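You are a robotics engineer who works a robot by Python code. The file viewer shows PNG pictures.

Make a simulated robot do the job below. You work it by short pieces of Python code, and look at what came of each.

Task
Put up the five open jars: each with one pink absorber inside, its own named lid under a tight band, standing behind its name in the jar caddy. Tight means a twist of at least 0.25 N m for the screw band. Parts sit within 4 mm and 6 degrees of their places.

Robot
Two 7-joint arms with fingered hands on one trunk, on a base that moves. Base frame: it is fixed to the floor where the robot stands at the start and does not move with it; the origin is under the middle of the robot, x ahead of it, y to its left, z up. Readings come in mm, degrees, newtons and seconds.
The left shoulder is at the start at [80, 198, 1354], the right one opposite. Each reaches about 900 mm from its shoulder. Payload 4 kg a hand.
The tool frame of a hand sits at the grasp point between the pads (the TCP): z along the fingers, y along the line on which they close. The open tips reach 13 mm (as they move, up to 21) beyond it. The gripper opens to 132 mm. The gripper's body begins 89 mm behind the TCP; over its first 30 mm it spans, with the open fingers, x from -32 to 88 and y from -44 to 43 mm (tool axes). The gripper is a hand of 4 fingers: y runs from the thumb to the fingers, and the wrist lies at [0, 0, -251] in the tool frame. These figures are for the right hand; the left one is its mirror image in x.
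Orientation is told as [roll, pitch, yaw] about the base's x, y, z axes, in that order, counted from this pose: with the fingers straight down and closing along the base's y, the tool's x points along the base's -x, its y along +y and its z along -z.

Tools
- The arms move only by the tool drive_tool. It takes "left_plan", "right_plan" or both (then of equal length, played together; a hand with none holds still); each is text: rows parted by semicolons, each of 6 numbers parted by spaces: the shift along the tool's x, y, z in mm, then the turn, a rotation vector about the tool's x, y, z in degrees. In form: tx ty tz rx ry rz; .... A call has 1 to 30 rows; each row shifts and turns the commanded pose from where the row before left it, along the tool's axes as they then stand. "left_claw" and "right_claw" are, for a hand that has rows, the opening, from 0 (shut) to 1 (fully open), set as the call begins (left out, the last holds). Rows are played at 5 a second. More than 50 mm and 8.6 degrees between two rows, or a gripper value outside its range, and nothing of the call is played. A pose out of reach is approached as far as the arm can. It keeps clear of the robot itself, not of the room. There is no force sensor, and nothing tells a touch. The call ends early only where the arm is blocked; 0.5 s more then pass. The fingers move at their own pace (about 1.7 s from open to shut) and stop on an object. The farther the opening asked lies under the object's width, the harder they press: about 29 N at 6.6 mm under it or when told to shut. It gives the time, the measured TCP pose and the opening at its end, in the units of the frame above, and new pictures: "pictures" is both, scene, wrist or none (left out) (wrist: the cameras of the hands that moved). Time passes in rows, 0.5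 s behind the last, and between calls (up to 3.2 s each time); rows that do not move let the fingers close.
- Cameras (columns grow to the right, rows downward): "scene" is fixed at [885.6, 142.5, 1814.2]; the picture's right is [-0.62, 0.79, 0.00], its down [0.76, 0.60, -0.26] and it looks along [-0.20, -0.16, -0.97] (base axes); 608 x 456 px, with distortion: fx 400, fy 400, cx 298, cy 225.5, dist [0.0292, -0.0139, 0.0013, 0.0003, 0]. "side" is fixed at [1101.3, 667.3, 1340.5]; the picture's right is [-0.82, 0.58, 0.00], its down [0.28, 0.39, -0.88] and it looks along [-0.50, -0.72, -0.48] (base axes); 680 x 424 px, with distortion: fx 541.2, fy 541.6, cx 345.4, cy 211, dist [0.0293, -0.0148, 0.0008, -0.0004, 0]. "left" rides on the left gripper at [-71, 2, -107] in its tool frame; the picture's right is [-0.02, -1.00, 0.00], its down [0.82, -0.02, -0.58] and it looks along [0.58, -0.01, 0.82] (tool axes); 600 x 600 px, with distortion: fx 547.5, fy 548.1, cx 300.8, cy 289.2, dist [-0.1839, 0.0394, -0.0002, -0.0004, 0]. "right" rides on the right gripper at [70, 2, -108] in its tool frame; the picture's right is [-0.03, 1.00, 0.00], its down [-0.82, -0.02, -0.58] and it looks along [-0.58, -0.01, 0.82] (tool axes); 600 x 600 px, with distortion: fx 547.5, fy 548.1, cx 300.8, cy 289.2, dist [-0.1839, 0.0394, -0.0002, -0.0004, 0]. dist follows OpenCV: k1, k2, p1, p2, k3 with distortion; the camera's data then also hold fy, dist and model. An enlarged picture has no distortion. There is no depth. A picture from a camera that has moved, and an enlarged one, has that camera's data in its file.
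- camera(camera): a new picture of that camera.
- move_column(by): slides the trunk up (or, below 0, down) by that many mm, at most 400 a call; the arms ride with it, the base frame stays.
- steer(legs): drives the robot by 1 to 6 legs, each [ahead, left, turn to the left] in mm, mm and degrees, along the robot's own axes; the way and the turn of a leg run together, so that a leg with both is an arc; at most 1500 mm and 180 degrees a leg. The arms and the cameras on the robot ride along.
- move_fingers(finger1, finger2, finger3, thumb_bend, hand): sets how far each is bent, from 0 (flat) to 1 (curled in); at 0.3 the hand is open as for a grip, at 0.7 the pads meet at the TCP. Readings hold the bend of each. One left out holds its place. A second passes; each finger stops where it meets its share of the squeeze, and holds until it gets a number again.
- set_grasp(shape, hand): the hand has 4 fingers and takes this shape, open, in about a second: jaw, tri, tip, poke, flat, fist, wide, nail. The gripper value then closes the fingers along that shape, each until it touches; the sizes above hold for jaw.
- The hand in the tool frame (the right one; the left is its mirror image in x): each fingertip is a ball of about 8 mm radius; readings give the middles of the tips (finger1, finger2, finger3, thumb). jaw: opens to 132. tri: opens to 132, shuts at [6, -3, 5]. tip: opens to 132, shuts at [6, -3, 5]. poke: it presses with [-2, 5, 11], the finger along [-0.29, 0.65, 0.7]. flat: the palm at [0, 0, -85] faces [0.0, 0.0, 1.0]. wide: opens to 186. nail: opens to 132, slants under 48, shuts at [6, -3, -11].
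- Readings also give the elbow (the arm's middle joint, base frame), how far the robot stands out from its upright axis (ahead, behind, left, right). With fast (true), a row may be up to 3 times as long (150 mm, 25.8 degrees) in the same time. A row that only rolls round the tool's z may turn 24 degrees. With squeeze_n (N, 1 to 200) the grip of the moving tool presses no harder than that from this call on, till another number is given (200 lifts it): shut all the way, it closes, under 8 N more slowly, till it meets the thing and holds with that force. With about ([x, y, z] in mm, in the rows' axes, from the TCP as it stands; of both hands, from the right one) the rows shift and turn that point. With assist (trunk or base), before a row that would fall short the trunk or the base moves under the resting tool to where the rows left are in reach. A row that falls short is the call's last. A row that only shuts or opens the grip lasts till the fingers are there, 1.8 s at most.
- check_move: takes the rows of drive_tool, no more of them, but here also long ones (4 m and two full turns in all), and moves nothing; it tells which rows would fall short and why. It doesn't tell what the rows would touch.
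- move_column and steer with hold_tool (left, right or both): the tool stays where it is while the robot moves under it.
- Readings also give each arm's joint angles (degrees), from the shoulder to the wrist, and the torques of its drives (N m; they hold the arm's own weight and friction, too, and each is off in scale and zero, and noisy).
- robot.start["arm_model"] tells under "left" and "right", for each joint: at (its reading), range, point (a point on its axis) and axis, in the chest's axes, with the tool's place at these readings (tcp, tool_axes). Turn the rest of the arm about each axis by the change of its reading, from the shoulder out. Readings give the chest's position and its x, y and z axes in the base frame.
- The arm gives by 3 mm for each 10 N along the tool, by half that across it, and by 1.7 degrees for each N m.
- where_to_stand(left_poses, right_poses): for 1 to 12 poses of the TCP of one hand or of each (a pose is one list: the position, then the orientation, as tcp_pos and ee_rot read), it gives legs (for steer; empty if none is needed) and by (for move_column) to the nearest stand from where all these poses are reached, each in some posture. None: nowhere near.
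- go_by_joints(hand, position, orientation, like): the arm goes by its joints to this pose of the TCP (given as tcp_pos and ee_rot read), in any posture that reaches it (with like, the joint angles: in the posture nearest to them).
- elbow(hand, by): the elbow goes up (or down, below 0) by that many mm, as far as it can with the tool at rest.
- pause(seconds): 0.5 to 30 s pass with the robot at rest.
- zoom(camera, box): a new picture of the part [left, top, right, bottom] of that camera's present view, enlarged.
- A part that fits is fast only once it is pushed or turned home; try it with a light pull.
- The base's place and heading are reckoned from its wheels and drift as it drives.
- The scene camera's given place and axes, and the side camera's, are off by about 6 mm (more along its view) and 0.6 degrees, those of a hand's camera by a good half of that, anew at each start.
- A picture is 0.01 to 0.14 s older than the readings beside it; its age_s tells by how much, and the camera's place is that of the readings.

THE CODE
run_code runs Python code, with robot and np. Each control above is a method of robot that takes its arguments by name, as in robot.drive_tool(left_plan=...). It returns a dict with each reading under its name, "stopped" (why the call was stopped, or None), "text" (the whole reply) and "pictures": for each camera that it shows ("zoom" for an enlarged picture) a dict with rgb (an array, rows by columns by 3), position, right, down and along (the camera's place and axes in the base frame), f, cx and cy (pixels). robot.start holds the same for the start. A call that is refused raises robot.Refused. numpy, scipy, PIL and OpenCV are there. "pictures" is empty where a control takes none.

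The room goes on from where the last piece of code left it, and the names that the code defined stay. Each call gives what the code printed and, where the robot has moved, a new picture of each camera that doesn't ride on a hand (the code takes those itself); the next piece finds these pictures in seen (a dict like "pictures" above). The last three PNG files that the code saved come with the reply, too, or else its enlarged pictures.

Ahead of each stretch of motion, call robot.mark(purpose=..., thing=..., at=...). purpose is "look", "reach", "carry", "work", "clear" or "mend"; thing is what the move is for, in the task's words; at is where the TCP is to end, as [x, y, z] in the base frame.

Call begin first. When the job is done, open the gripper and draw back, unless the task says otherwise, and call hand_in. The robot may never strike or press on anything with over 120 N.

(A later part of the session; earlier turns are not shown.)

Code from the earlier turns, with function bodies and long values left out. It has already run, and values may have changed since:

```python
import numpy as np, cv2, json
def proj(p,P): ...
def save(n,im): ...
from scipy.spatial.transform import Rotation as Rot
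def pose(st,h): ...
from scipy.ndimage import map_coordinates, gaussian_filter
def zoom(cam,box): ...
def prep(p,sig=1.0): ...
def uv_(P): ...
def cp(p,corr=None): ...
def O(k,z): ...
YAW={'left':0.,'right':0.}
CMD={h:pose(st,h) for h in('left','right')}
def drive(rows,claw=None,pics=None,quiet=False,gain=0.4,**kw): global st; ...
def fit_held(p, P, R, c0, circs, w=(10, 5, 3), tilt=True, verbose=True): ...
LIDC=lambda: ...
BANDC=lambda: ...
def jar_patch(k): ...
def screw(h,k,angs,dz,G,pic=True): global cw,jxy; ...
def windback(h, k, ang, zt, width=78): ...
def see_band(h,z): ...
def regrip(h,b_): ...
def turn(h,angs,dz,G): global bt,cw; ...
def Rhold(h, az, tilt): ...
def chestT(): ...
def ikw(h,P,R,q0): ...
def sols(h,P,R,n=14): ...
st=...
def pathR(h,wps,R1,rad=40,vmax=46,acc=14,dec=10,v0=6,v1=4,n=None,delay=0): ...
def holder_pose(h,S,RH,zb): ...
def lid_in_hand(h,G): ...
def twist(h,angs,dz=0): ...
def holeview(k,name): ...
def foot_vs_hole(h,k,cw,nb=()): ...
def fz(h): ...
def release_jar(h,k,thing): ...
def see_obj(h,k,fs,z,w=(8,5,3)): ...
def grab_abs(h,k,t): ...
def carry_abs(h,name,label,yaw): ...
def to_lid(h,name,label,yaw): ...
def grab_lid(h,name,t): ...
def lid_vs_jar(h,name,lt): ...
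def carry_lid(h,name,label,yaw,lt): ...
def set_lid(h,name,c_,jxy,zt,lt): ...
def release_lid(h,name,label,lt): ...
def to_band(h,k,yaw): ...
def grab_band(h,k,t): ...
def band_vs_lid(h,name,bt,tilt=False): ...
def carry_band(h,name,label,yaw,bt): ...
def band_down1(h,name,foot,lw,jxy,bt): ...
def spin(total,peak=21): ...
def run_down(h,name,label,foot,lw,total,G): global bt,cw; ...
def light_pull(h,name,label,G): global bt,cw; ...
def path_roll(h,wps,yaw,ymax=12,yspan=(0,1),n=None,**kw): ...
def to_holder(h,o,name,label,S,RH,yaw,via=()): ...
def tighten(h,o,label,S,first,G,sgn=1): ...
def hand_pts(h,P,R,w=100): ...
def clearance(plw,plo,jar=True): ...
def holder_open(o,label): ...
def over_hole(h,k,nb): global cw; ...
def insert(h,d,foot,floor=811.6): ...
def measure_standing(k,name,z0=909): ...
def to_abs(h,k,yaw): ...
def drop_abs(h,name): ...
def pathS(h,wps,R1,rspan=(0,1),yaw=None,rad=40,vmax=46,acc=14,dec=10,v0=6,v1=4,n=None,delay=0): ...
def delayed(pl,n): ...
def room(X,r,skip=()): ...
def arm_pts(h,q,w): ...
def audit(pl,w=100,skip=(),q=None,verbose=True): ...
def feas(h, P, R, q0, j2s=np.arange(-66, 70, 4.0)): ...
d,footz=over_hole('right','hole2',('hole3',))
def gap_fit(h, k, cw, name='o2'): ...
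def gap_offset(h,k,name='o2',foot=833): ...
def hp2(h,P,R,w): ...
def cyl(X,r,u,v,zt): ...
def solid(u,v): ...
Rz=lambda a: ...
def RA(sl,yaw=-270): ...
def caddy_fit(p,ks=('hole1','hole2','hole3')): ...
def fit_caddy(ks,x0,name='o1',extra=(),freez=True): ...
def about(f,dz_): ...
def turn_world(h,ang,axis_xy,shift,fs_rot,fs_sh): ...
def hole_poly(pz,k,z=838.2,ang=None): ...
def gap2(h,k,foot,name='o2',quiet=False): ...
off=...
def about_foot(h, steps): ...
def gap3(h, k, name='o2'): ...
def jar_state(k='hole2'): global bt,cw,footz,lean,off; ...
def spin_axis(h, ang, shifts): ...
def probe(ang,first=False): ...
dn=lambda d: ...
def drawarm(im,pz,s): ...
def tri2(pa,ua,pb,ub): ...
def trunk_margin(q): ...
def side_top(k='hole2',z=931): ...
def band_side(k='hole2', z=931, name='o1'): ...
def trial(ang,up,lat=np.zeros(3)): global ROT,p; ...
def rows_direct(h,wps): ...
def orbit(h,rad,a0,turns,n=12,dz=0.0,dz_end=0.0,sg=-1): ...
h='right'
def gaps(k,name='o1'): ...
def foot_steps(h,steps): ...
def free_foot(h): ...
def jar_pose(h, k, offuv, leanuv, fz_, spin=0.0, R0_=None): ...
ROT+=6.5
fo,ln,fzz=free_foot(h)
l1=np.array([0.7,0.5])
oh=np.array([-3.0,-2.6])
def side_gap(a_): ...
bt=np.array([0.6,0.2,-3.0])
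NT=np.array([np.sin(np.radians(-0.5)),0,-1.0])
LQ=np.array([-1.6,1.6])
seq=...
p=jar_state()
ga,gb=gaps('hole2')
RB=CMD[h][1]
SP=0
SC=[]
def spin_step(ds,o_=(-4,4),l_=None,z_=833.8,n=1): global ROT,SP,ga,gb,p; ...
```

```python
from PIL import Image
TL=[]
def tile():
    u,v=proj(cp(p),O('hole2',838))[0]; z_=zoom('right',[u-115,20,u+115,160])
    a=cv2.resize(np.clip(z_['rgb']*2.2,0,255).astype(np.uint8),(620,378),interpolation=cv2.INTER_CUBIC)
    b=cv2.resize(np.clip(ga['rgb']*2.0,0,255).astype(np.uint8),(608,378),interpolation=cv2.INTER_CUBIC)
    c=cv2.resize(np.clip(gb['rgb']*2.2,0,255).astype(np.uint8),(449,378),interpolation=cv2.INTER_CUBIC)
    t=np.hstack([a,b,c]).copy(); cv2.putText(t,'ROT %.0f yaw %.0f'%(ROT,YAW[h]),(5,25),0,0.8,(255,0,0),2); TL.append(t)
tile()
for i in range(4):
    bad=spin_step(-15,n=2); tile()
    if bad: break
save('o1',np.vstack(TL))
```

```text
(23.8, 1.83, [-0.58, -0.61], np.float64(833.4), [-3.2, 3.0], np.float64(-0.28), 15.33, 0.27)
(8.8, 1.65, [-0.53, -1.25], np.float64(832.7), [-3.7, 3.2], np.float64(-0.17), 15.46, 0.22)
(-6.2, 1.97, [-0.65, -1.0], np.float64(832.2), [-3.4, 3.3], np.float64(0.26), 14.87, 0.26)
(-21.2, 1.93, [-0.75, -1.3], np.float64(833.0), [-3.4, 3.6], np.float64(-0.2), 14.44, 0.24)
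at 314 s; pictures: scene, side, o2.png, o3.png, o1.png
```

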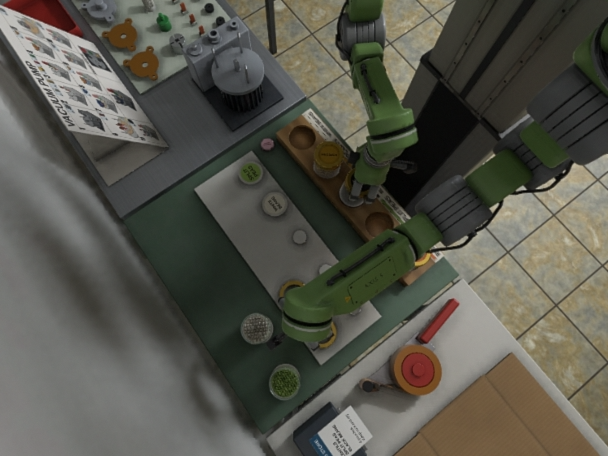

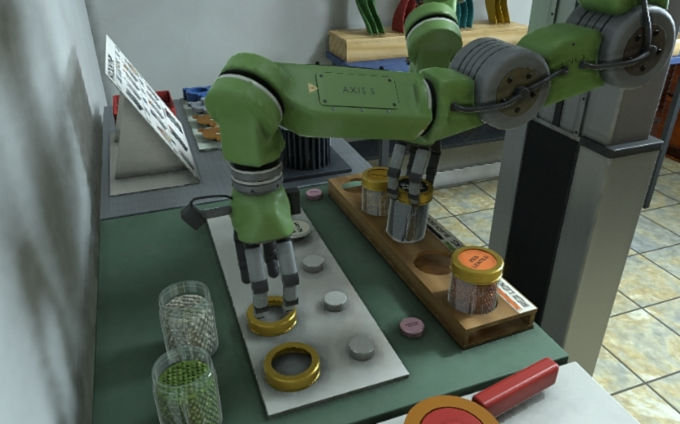

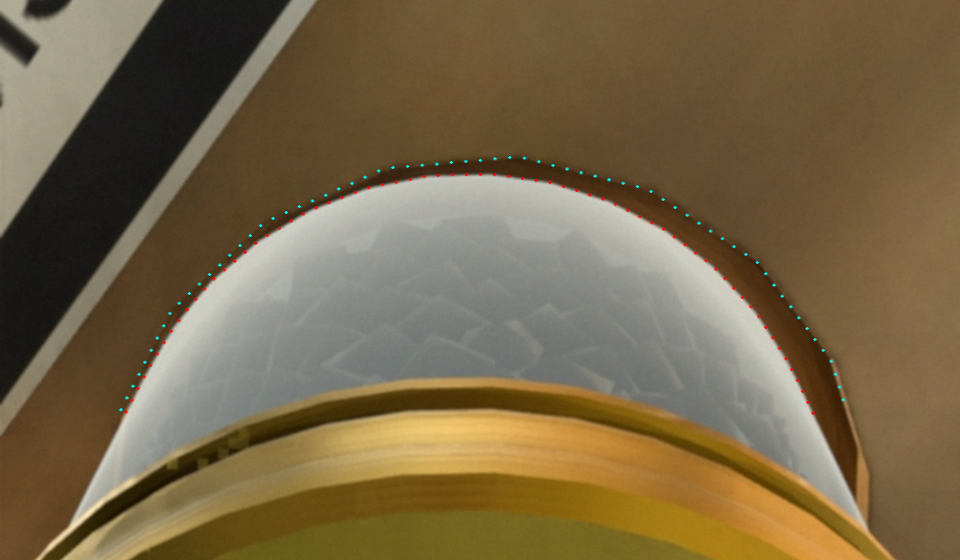

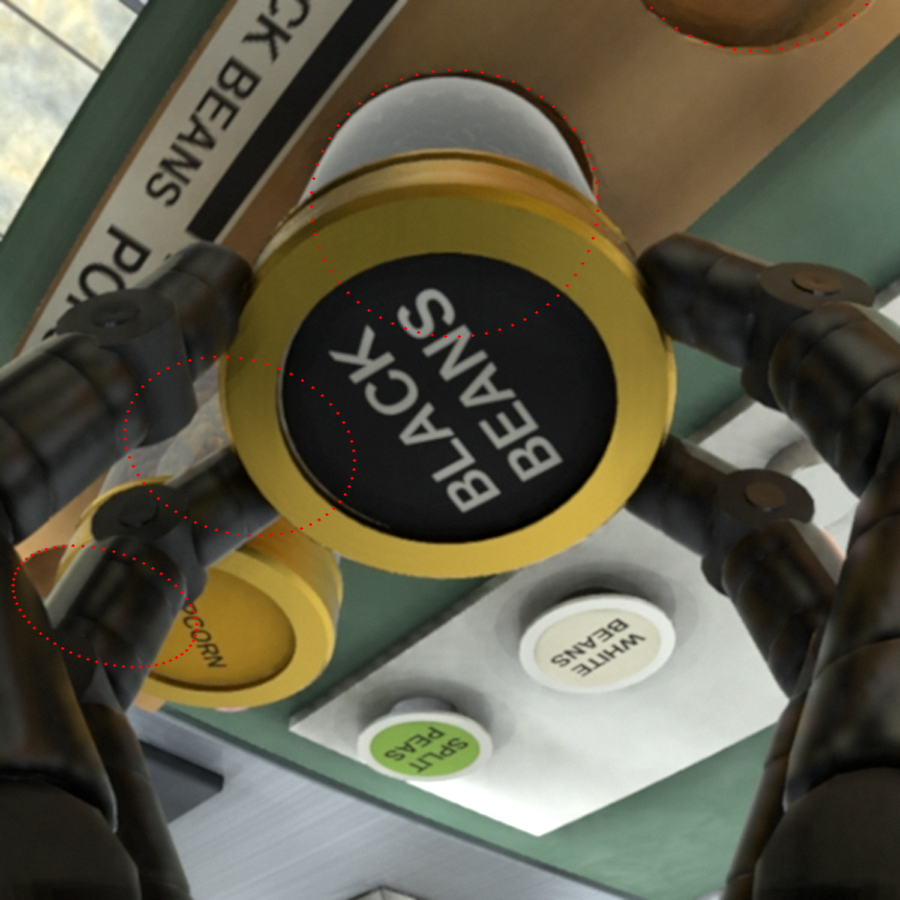

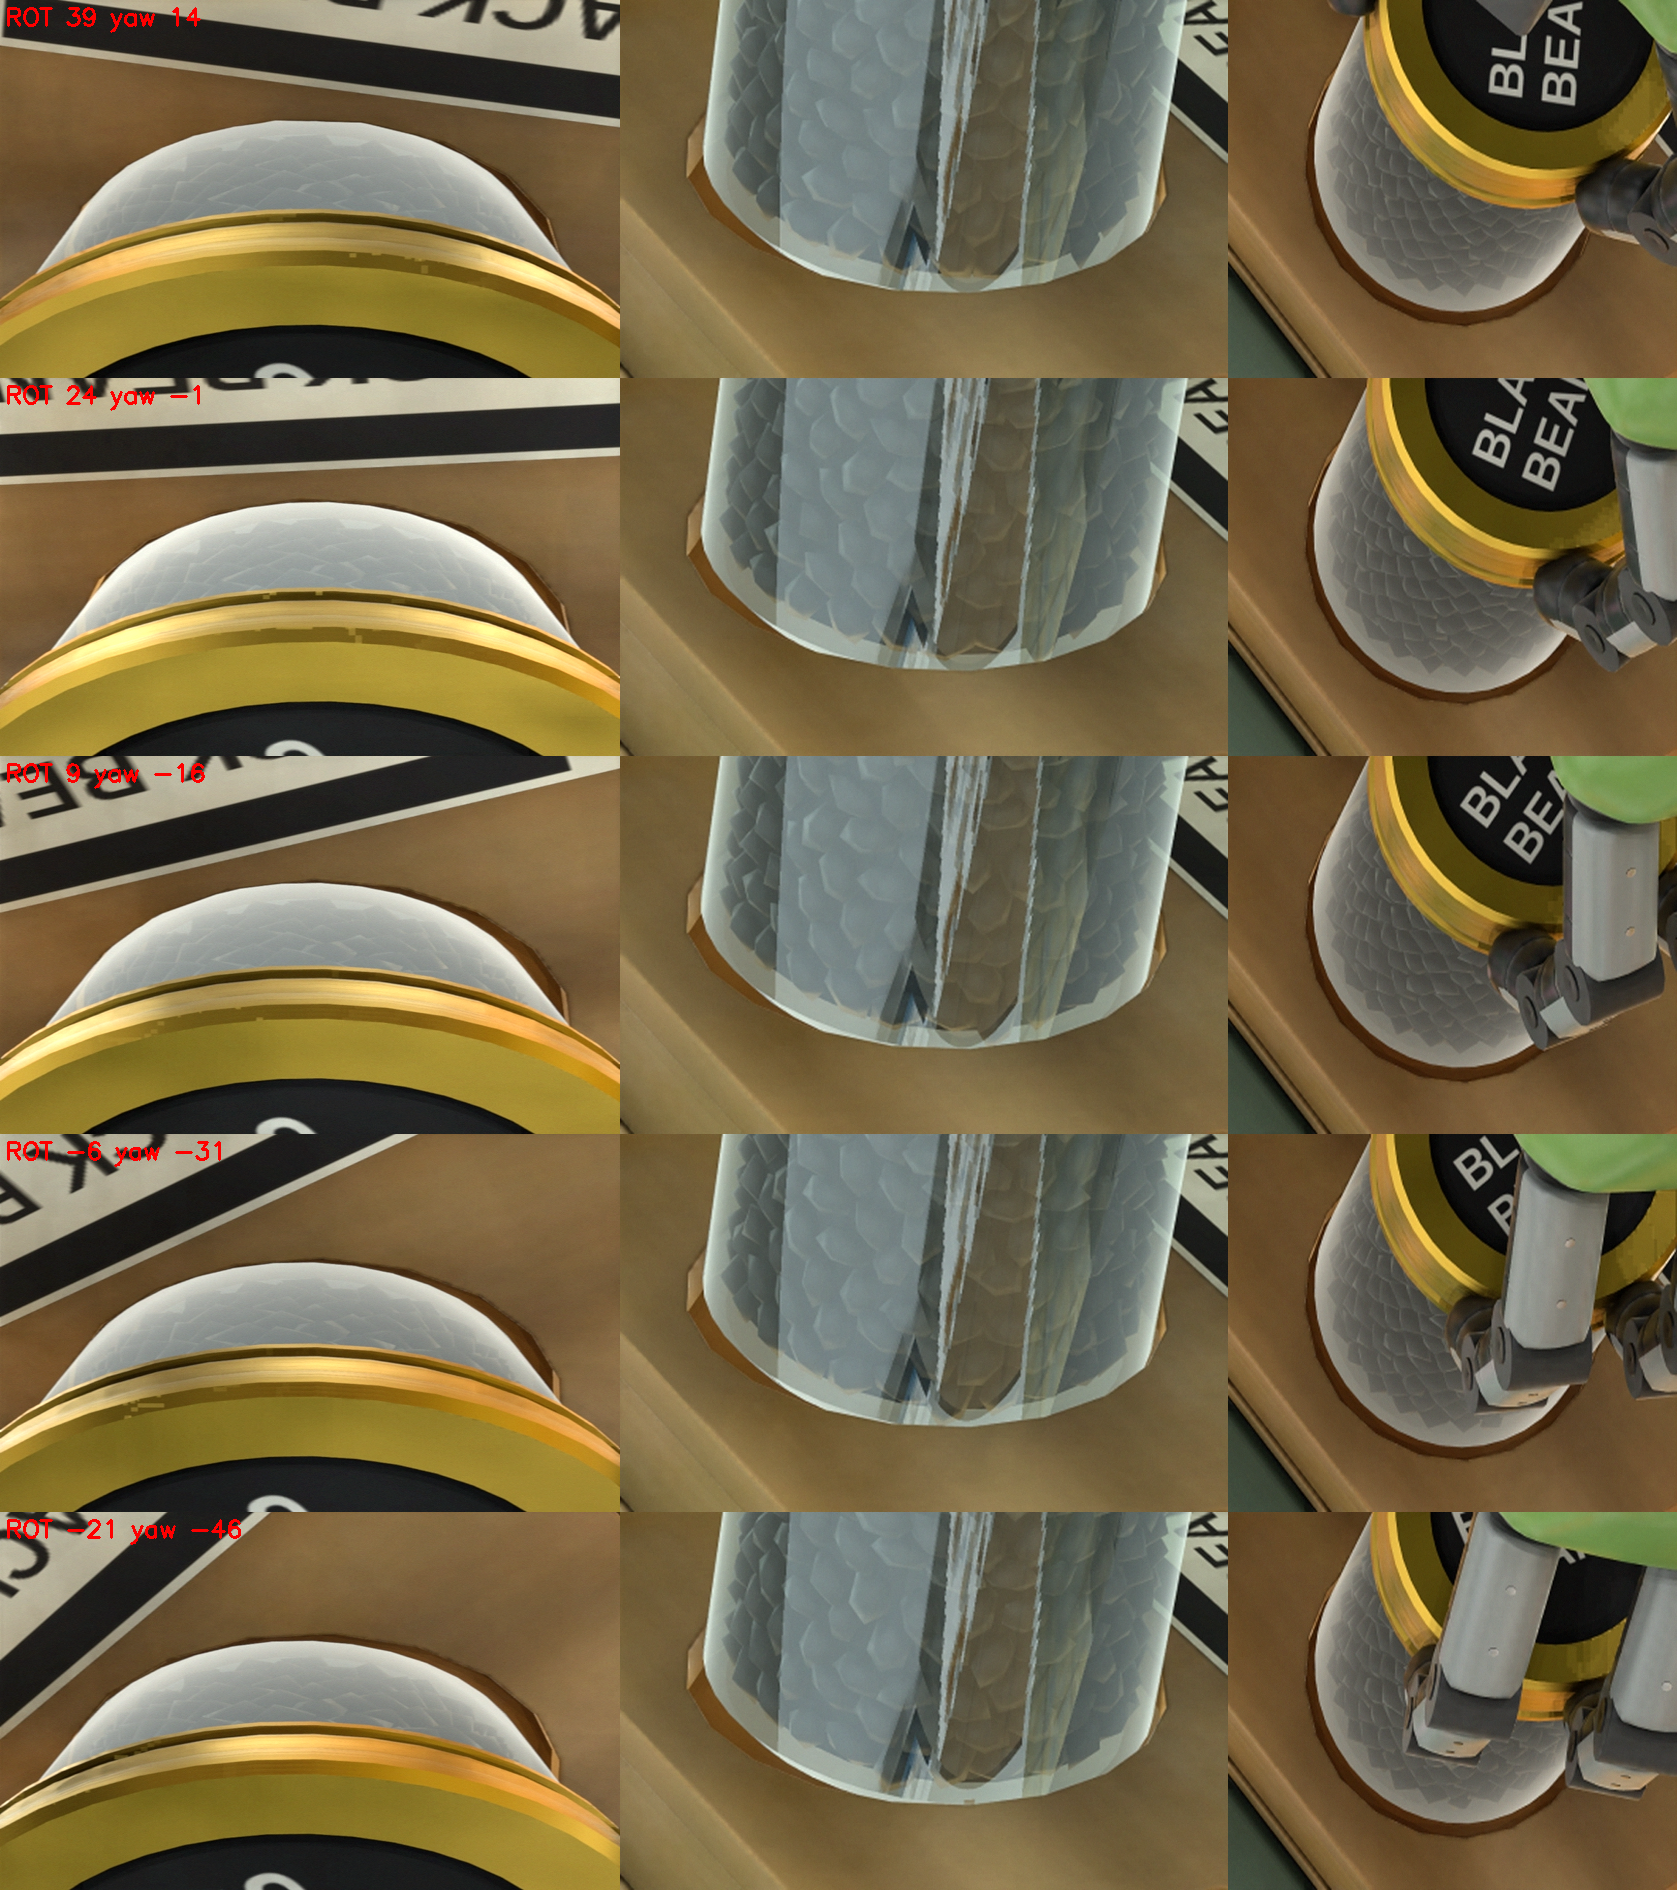

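```python
P,R=pose(st,h); ct,nt,cw,im=fit_held(p,P,R,P+R@bt,BANDC(),w=(10,6,3)); print(bt,nt,st[h+'_joint torques'],st[h+'_joint angles'])
print('old',free_foot(h)); NT0=NT.copy(); NT=nt.copy(); print('new',free_foot(h)); print('meas-cmd',uv_(P[:2]-CMD[h][0][:2]),np.degrees(Rot.from_matrix(R@CMD[h][1].T).as_rotvec()))
r_=np.array([47.8,44.8,41.8,38.8,23.8,8.8,-6.2,-21.2]); g_=np.array([1.67,1.92,2.46,2.15,1.83,1.65,1.97,1.93]); pp=np.array([-0.8,-1.1,-1.2,-1.3,-0.85,-1.26,-1.17,-1.45])
q_=(g_-1.93+0.29*pp)/0.956
for N in (8,10,12,14,15,16,18,20,24):
    best=[]
    for r0 in np.arange(30,55,0.1):
        per=360/N; d=np.abs((r_-r0+per/2)%per-per/2); m=35-35/np.cos(np.pi/N)*np.cos(np.radians(per/2-d)); q0=np.mean(q_-m); best.append((np.std(q_-m),r0,q0))
    print(N,np.round(min(best),2))
```

```text
held: centre in tool [-0.33 -0.05 -1.09] tilt in tool (deg) [ 1.9  -0.23] world [519.79  44.15 931.1 ] world tilt [-2.92  4.65] med px 0.39 n 96
[ 0.44  0.13 -1.82] [ 0.03 -0.   -1.  ] [-1.94, 5.18, 14.44, 4.37, 0.58, 0.57, 0.24] [-58.3, -41.0, 54.3, 103.2, 104.5, 161.0, 121.1]
old (array([-4.11,  4.16]), array([-1.6,  1.6]), np.float64(833.7234632613169))
new (array([-1.11,  1.63]), array([-3.44,  3.15]), np.float64(833.9640185760969))
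meas-cmd [ 0.47 -2.08] [-0.74 -0.39 -0.2 ]
8 [ 0.42 32.7   1.66]
10 [ 0.3  35.2   0.97]
12 [ 0.29 31.4   0.69]
14 [ 0.14 41.5   0.2 ]
15 [ 0.16 40.9   0.13]
16 [ 0.07 41.8   0.05]
18 [ 0.15 41.7  -0.02]
20 [ 0.19 40.3  -0.04]
24 [ 0.19 41.8  -0.15]
at 314 s; pictures: none, as the robot has not moved
```

```python
RB=CMD[h][1]; SP=0; LQ=np.array([-2.8,2.2]); TL=[]
spin_step(-4.5,o_=(-3.2,2.6),z_=833.8,n=2); tile()
seq=[((-3.2,2.6),(-2.0,1.3),833.3),((-3.2,2.6),(-1.2,0.6),832.5),((-3.0,2.3),(-0.5,0.1),831.3),((-2.5,1.6),(0,-0.2),829.8),((-2.0,1.0),(0,-0.2),828.5)]
drive({h:rows_direct(h,[jar_pose(h,'hole2',o_,l_,z_,SP,RB) for o_,l_,z_ in seq])},pics='wrist',gain=0)
p=jar_state(); print(st[h+'_joint torques'],free_foot(h)); ga,gb=gaps('hole2'); print(side_gap(ga)); tile(); save('o1',np.vstack(TL))
```

```text
(-25.7, 2.64, [-2.06, -2.15], np.float64(832.7), [-3.6, 3.6], np.float64(-0.11), 15.03, 0.27)
right meas-cmd [-0.48 -0.08  1.75] [-0.76 -0.14  0.19]
right uvz [496.06 168.13 926.7 ] rpy [ -0.3    1.3  -49.98] w 57.9 q [-52.0, -39.6, 50.0, 106.3, 112.3, 158.3, 123.9] 
   tq [-0.38, 3.36, 11.66, 2.59, 0.2, 0.36, 0.29] tips [[17.9, 36.4, 5.3], [-17.9, 35.0, 4.9], [-18.1, -36.7, 5.1], [19.1, -36.7, 4.2]]
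clock 315.9 stopped None chest z 1362.4
held: centre in tool [-0.27 -1.2  -3.17] tilt in tool (deg) [ 3.22 -0.26] world [521.38  38.47 929.87] world tilt [-0.79  1.75] med px 0.3 n 94
bt [ 0.58  0.1  -2.1 ] foot z 830.8 give 2.7 dtq [ 1.74  0.23 -2.51 -1.14  0.09  0.1   0.08]
foot - hole in UV [-1.69 -1.77] hole shift [-0.65 -1.14] res jar 0.08 hole 0.1 82
lean UV deg [-0.53  1.22]
[-0.38, 3.36, 11.66, 2.59, 0.2, 0.36, 0.29] (array([-1.99,  0.9 ]), array([-0. , -0.2]), np.float64(828.5754374911876))
(2.97, 75.5, 69.75)
at 316 s; pictures: scene, side, o2.png, o3.png, o1.png
```

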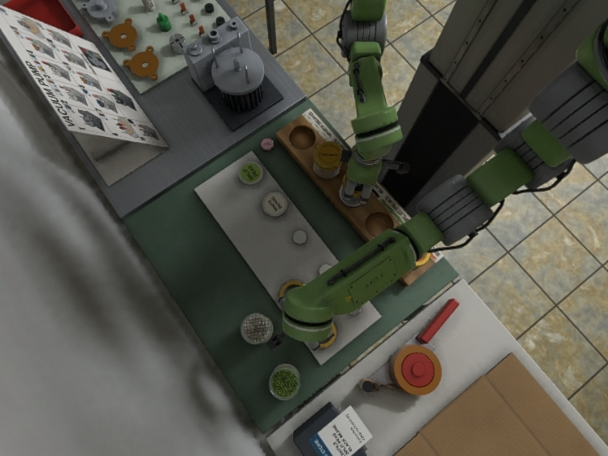

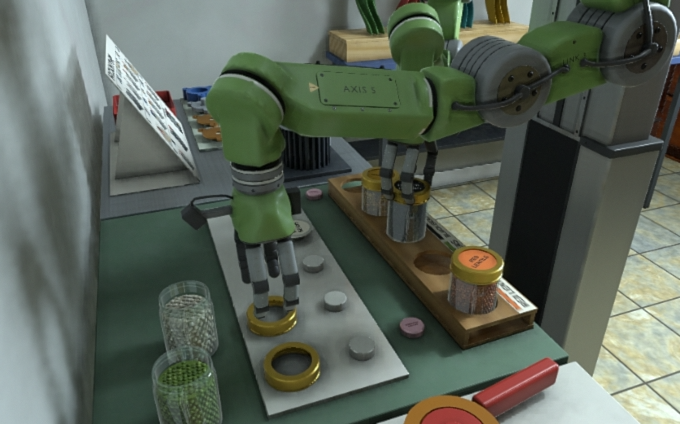

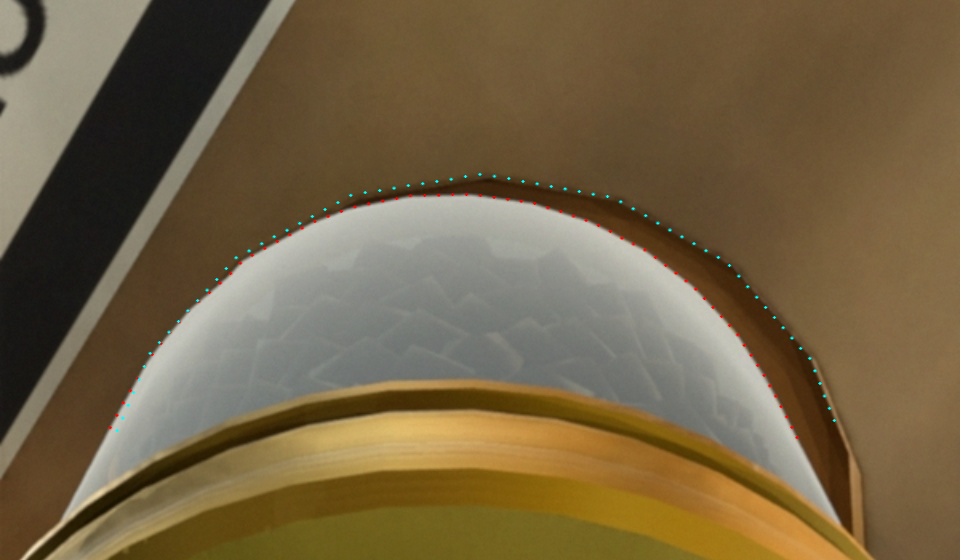

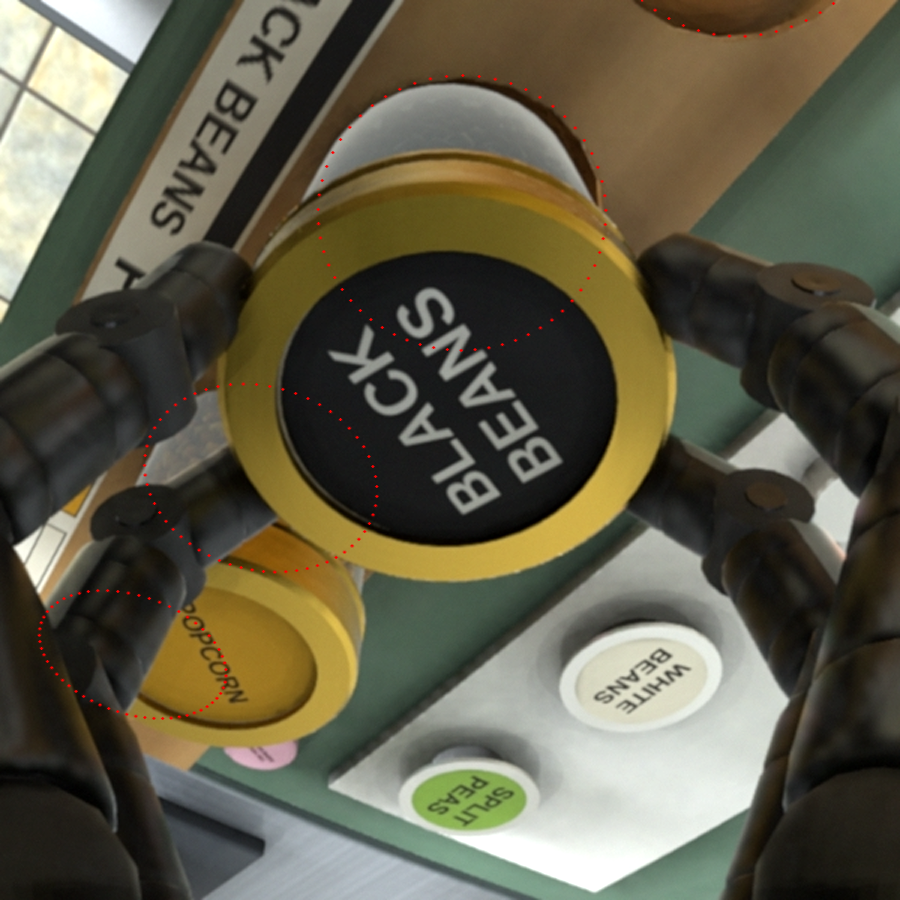

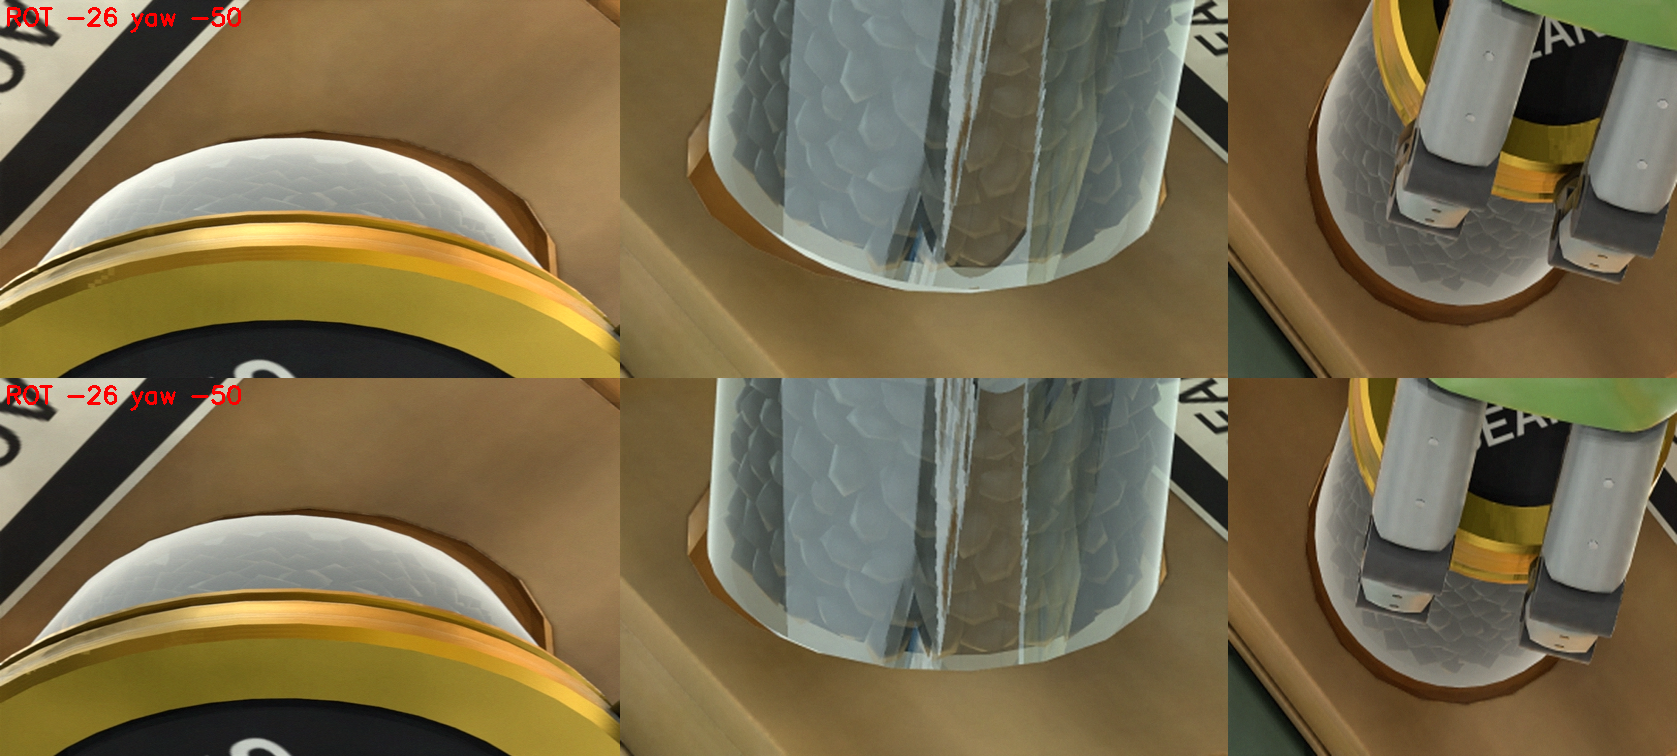

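```python
fo,ln,fzz=free_foot(h); RB=CMD[h][1]; SP=0
seq=[(fo+[0.3,-0.2],ln+[0.2,-0.5],fzz-2),(fo+[0.6,-0.3],ln+[0.4,-0.9],fzz-4),(fo+[0.8,-0.4],ln+[0.4,-0.9],fzz-6)]
drive({h:rows_direct(h,[jar_pose(h,'hole2',o_,l_,z_,SP,RB) for o_,l_,z_ in seq])},pics='wrist',gain=0)
p=jar_state(); print(st[h+'_joint torques'],free_foot(h)); ga,gb=gaps('hole2'); print(side_gap(ga))
```

```text
right meas-cmd [-1.82  2.76  7.28] [-0.52 -0.51  0.26]
right uvz [495.52 168.61 926.2 ] rpy [  0.4    2.3  -49.88] w 57.9 q [-50.7, -39.9, 48.9, 106.8, 117.6, 153.6, 127.1] 
   tq [0.32, 0.91, 3.43, 0.02, -0.21, -0.23, 0.33] tips [[17.9, 36.4, 5.3], [-17.9, 34.6, 4.1], [-18.0, -37.0, 4.3], [19.1, -36.7, 4.2]]
clock 316.7 stopped None chest z 1366.9
held: centre in tool [-0.95 -2.09 -4.  ] tilt in tool (deg) [ 3.64 -0.02] world [520.48  37.98 930.15] world tilt [-0.96  1.03] med px 0.34 n 94
bt [ 0.86  0.11 -2.9 ] foot z 831.1 give 8.3 dtq [  2.44  -2.22 -10.74  -3.71  -0.32  -0.49   0.12]
foot - hole in UV [-1.78 -1.66] hole shift [-1.14 -0.97] res jar 0.08 hole 0.14 90
lean UV deg [-0.61  0.68]
[0.32, 0.91, 3.43, 0.02, -0.21, -0.23, 0.33] (array([-1.29,  0.59]), array([ 0.4, -1.1]), np.float64(823.3791010170582))
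(3.0, 75.4, 69.74)
at 317 s; pictures: scene, side, o2.png, o3.png, o1.png
```

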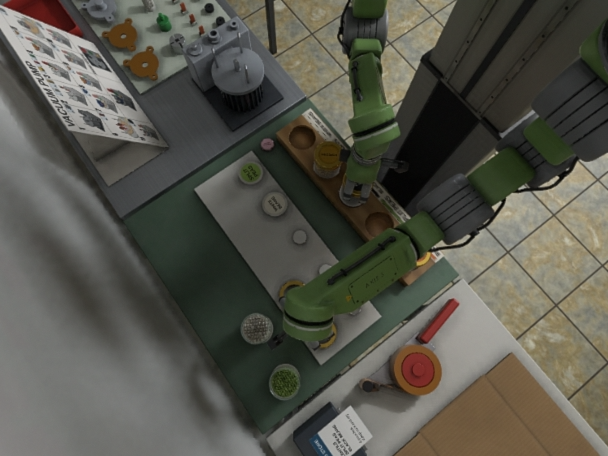

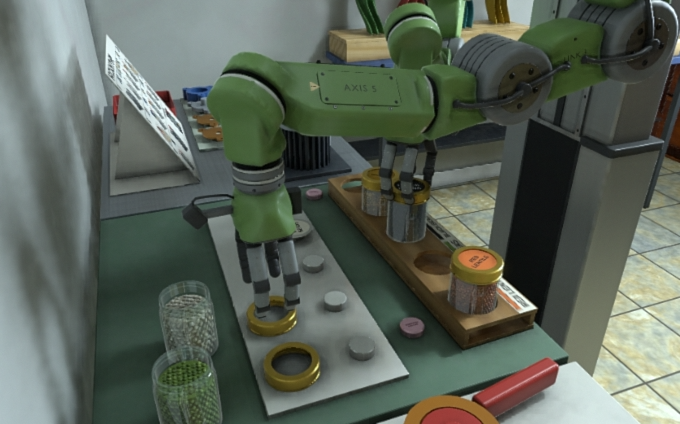

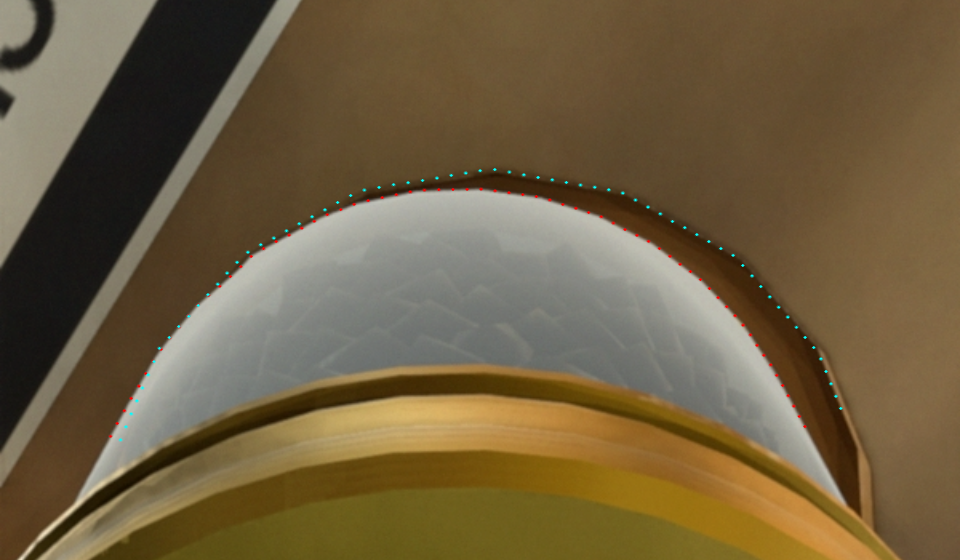

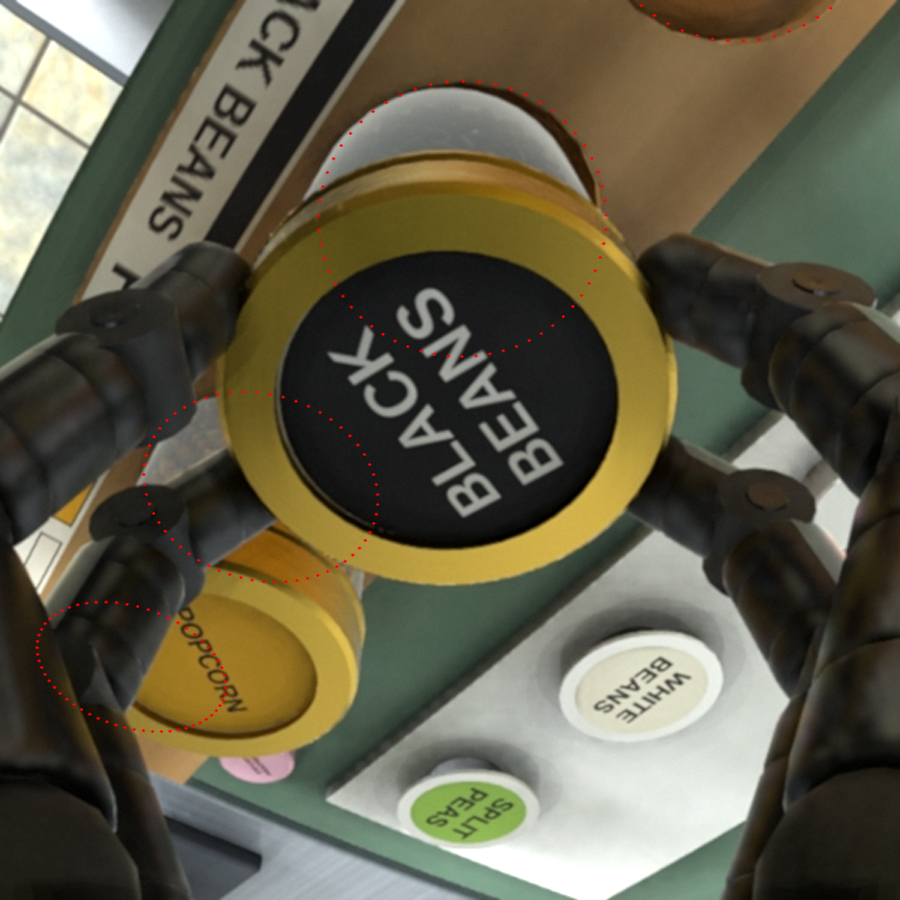

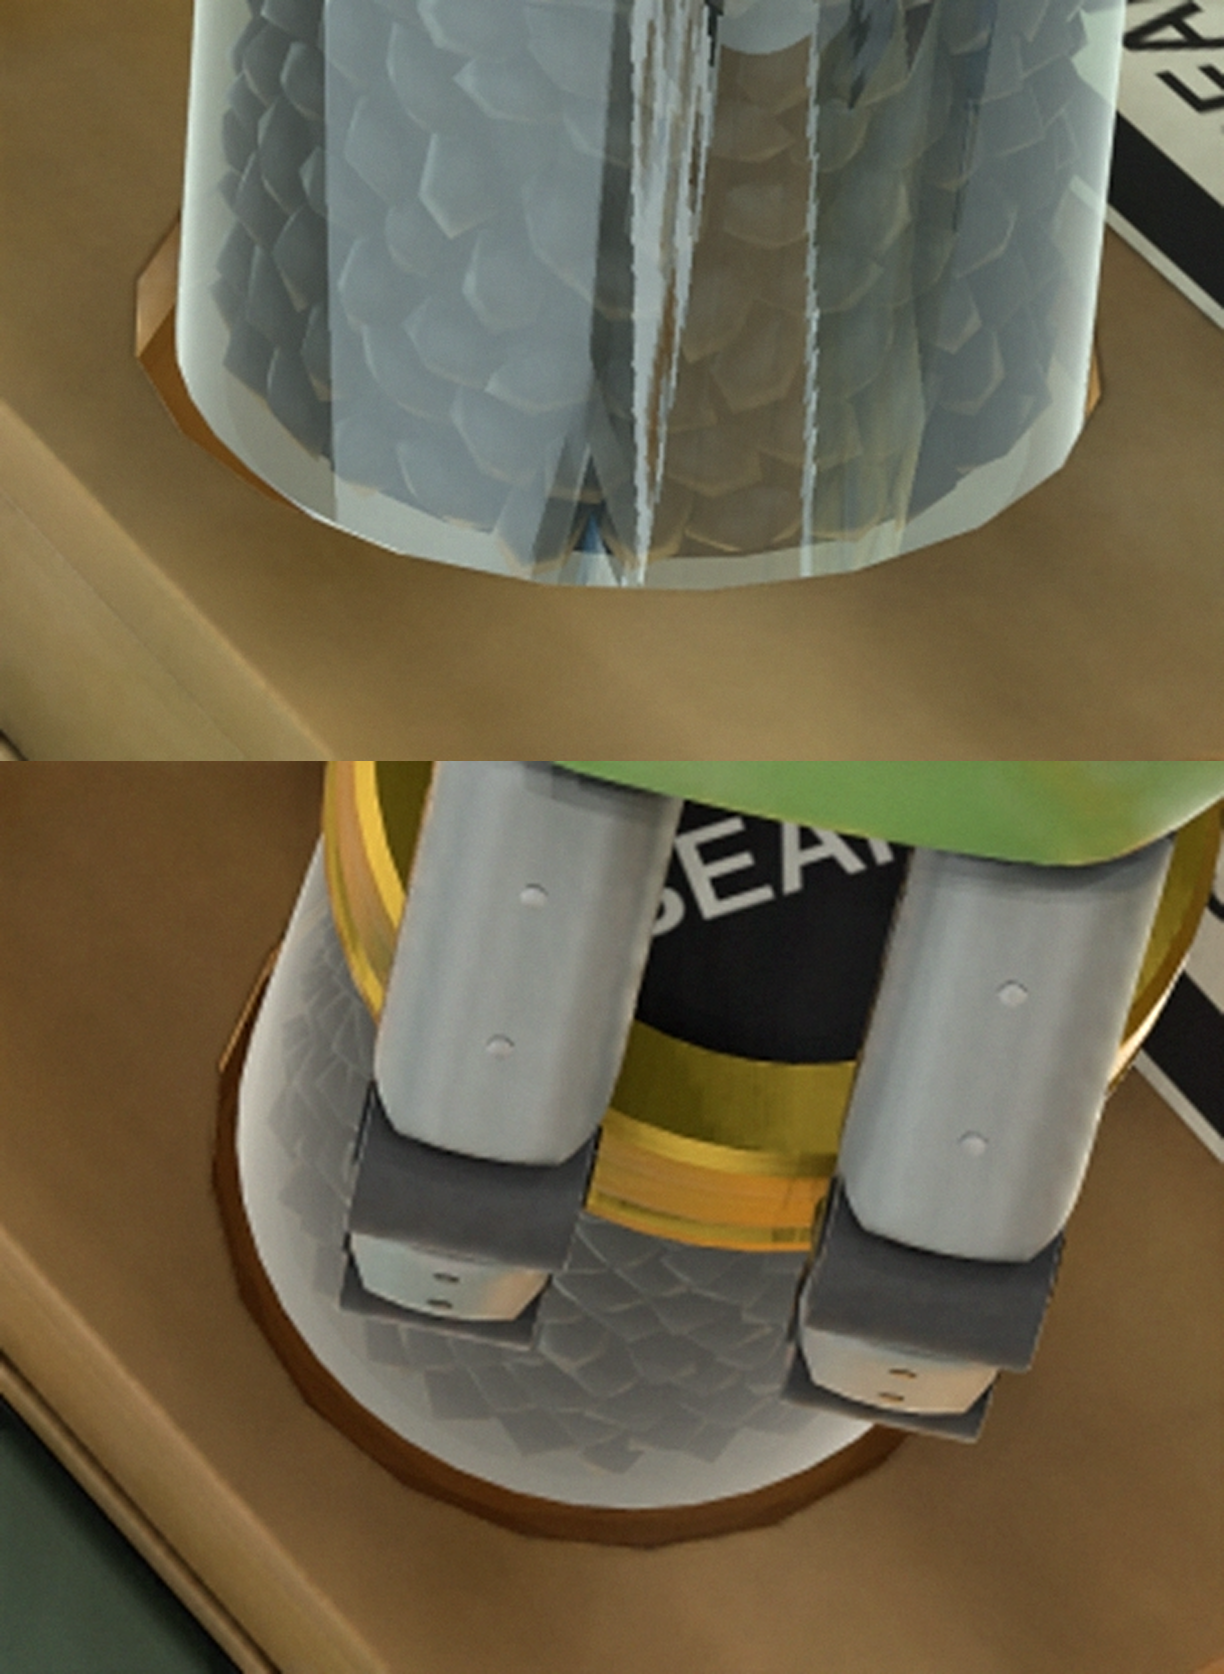

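```python
NT=np.array([np.sin(np.radians(3.3)),np.sin(np.radians(-0.1)),-1.0]); NT/=np.linalg.norm(NT); bt=np.array([0.7,0.1,-2.3]); print(free_foot(h)); RB=CMD[h][1]
seq=[((-1.5,-1.5),(0,0),827.0),((-1.2,-1.2),(0.2,0.2),830.6),((0.3,0.3),(0.4,0.4),830.6),((1.8,1.8),(0.4,0.4),830.3),((3.2,3.2),(0.4,0.4),830.0),((3.2,3.2),(0.2,0.2),829.0),((2.0,1.8),(0,0),827.0),((1.2,0.6),(0,0),825.0)]
drive({h:rows_direct(h,[jar_pose(h,'hole2',o_,l_,z_,0,RB) for o_,l_,z_ in seq])},pics='wrist',gain=0)
p=jar_state(); print(st[h+'_joint torques'],free_foot(h)); ga,gb=gaps('hole2'); print(side_gap(ga))
```

```text
(array([ 0.08, -1.4 ]), array([-0.4 ,  0.06]), np.float64(822.7594882473087))
right meas-cmd [-0.89  0.46  6.44] [-0.58 -0.17  0.09]
right uvz [498.75 168.51 927.6 ] rpy [ -0.2    2.7  -50.08] w 58.0 q [-50.1, -39.7, 50.1, 105.2, 116.9, 155.0, 125.6] 
   tq [0.76, 2.3, 6.28, 1.02, -0.56, -0.59, 0.43] tips [[17.9, 36.4, 5.3], [-17.9, 34.6, 4.1], [-18.0, -37.0, 4.3], [19.1, -36.7, 4.2]]
clock 318.8 stopped None chest z 1366.5
held: centre in tool [ 2.02 -0.66 -2.16] tilt in tool (deg) [3.93 0.4 ] world [523.59  40.45 929.86] world tilt [0.02 1.37] med px 0.32 n 95
bt [ 0.86  0.07 -2.65] foot z 831.6 give 7.4 dtq [ 2.88 -0.83 -7.89 -2.71 -0.67 -0.85  0.22]
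foot - hole in UV [-2.22 -1.58] hole shift [0.66 1.08] res jar 0.09 hole 0.05 89
lean UV deg [0.39 1.09]
[0.76, 2.3, 6.28, 1.02, -0.56, -0.59, 0.43] (array([1.09, 0.69]), array([0., 0.]), np.float64(825.3524855588641))
(3.01, 72.1, 69.79)
at 319 s; pictures: scene, side, o2.png, o3.png, o1.png
```

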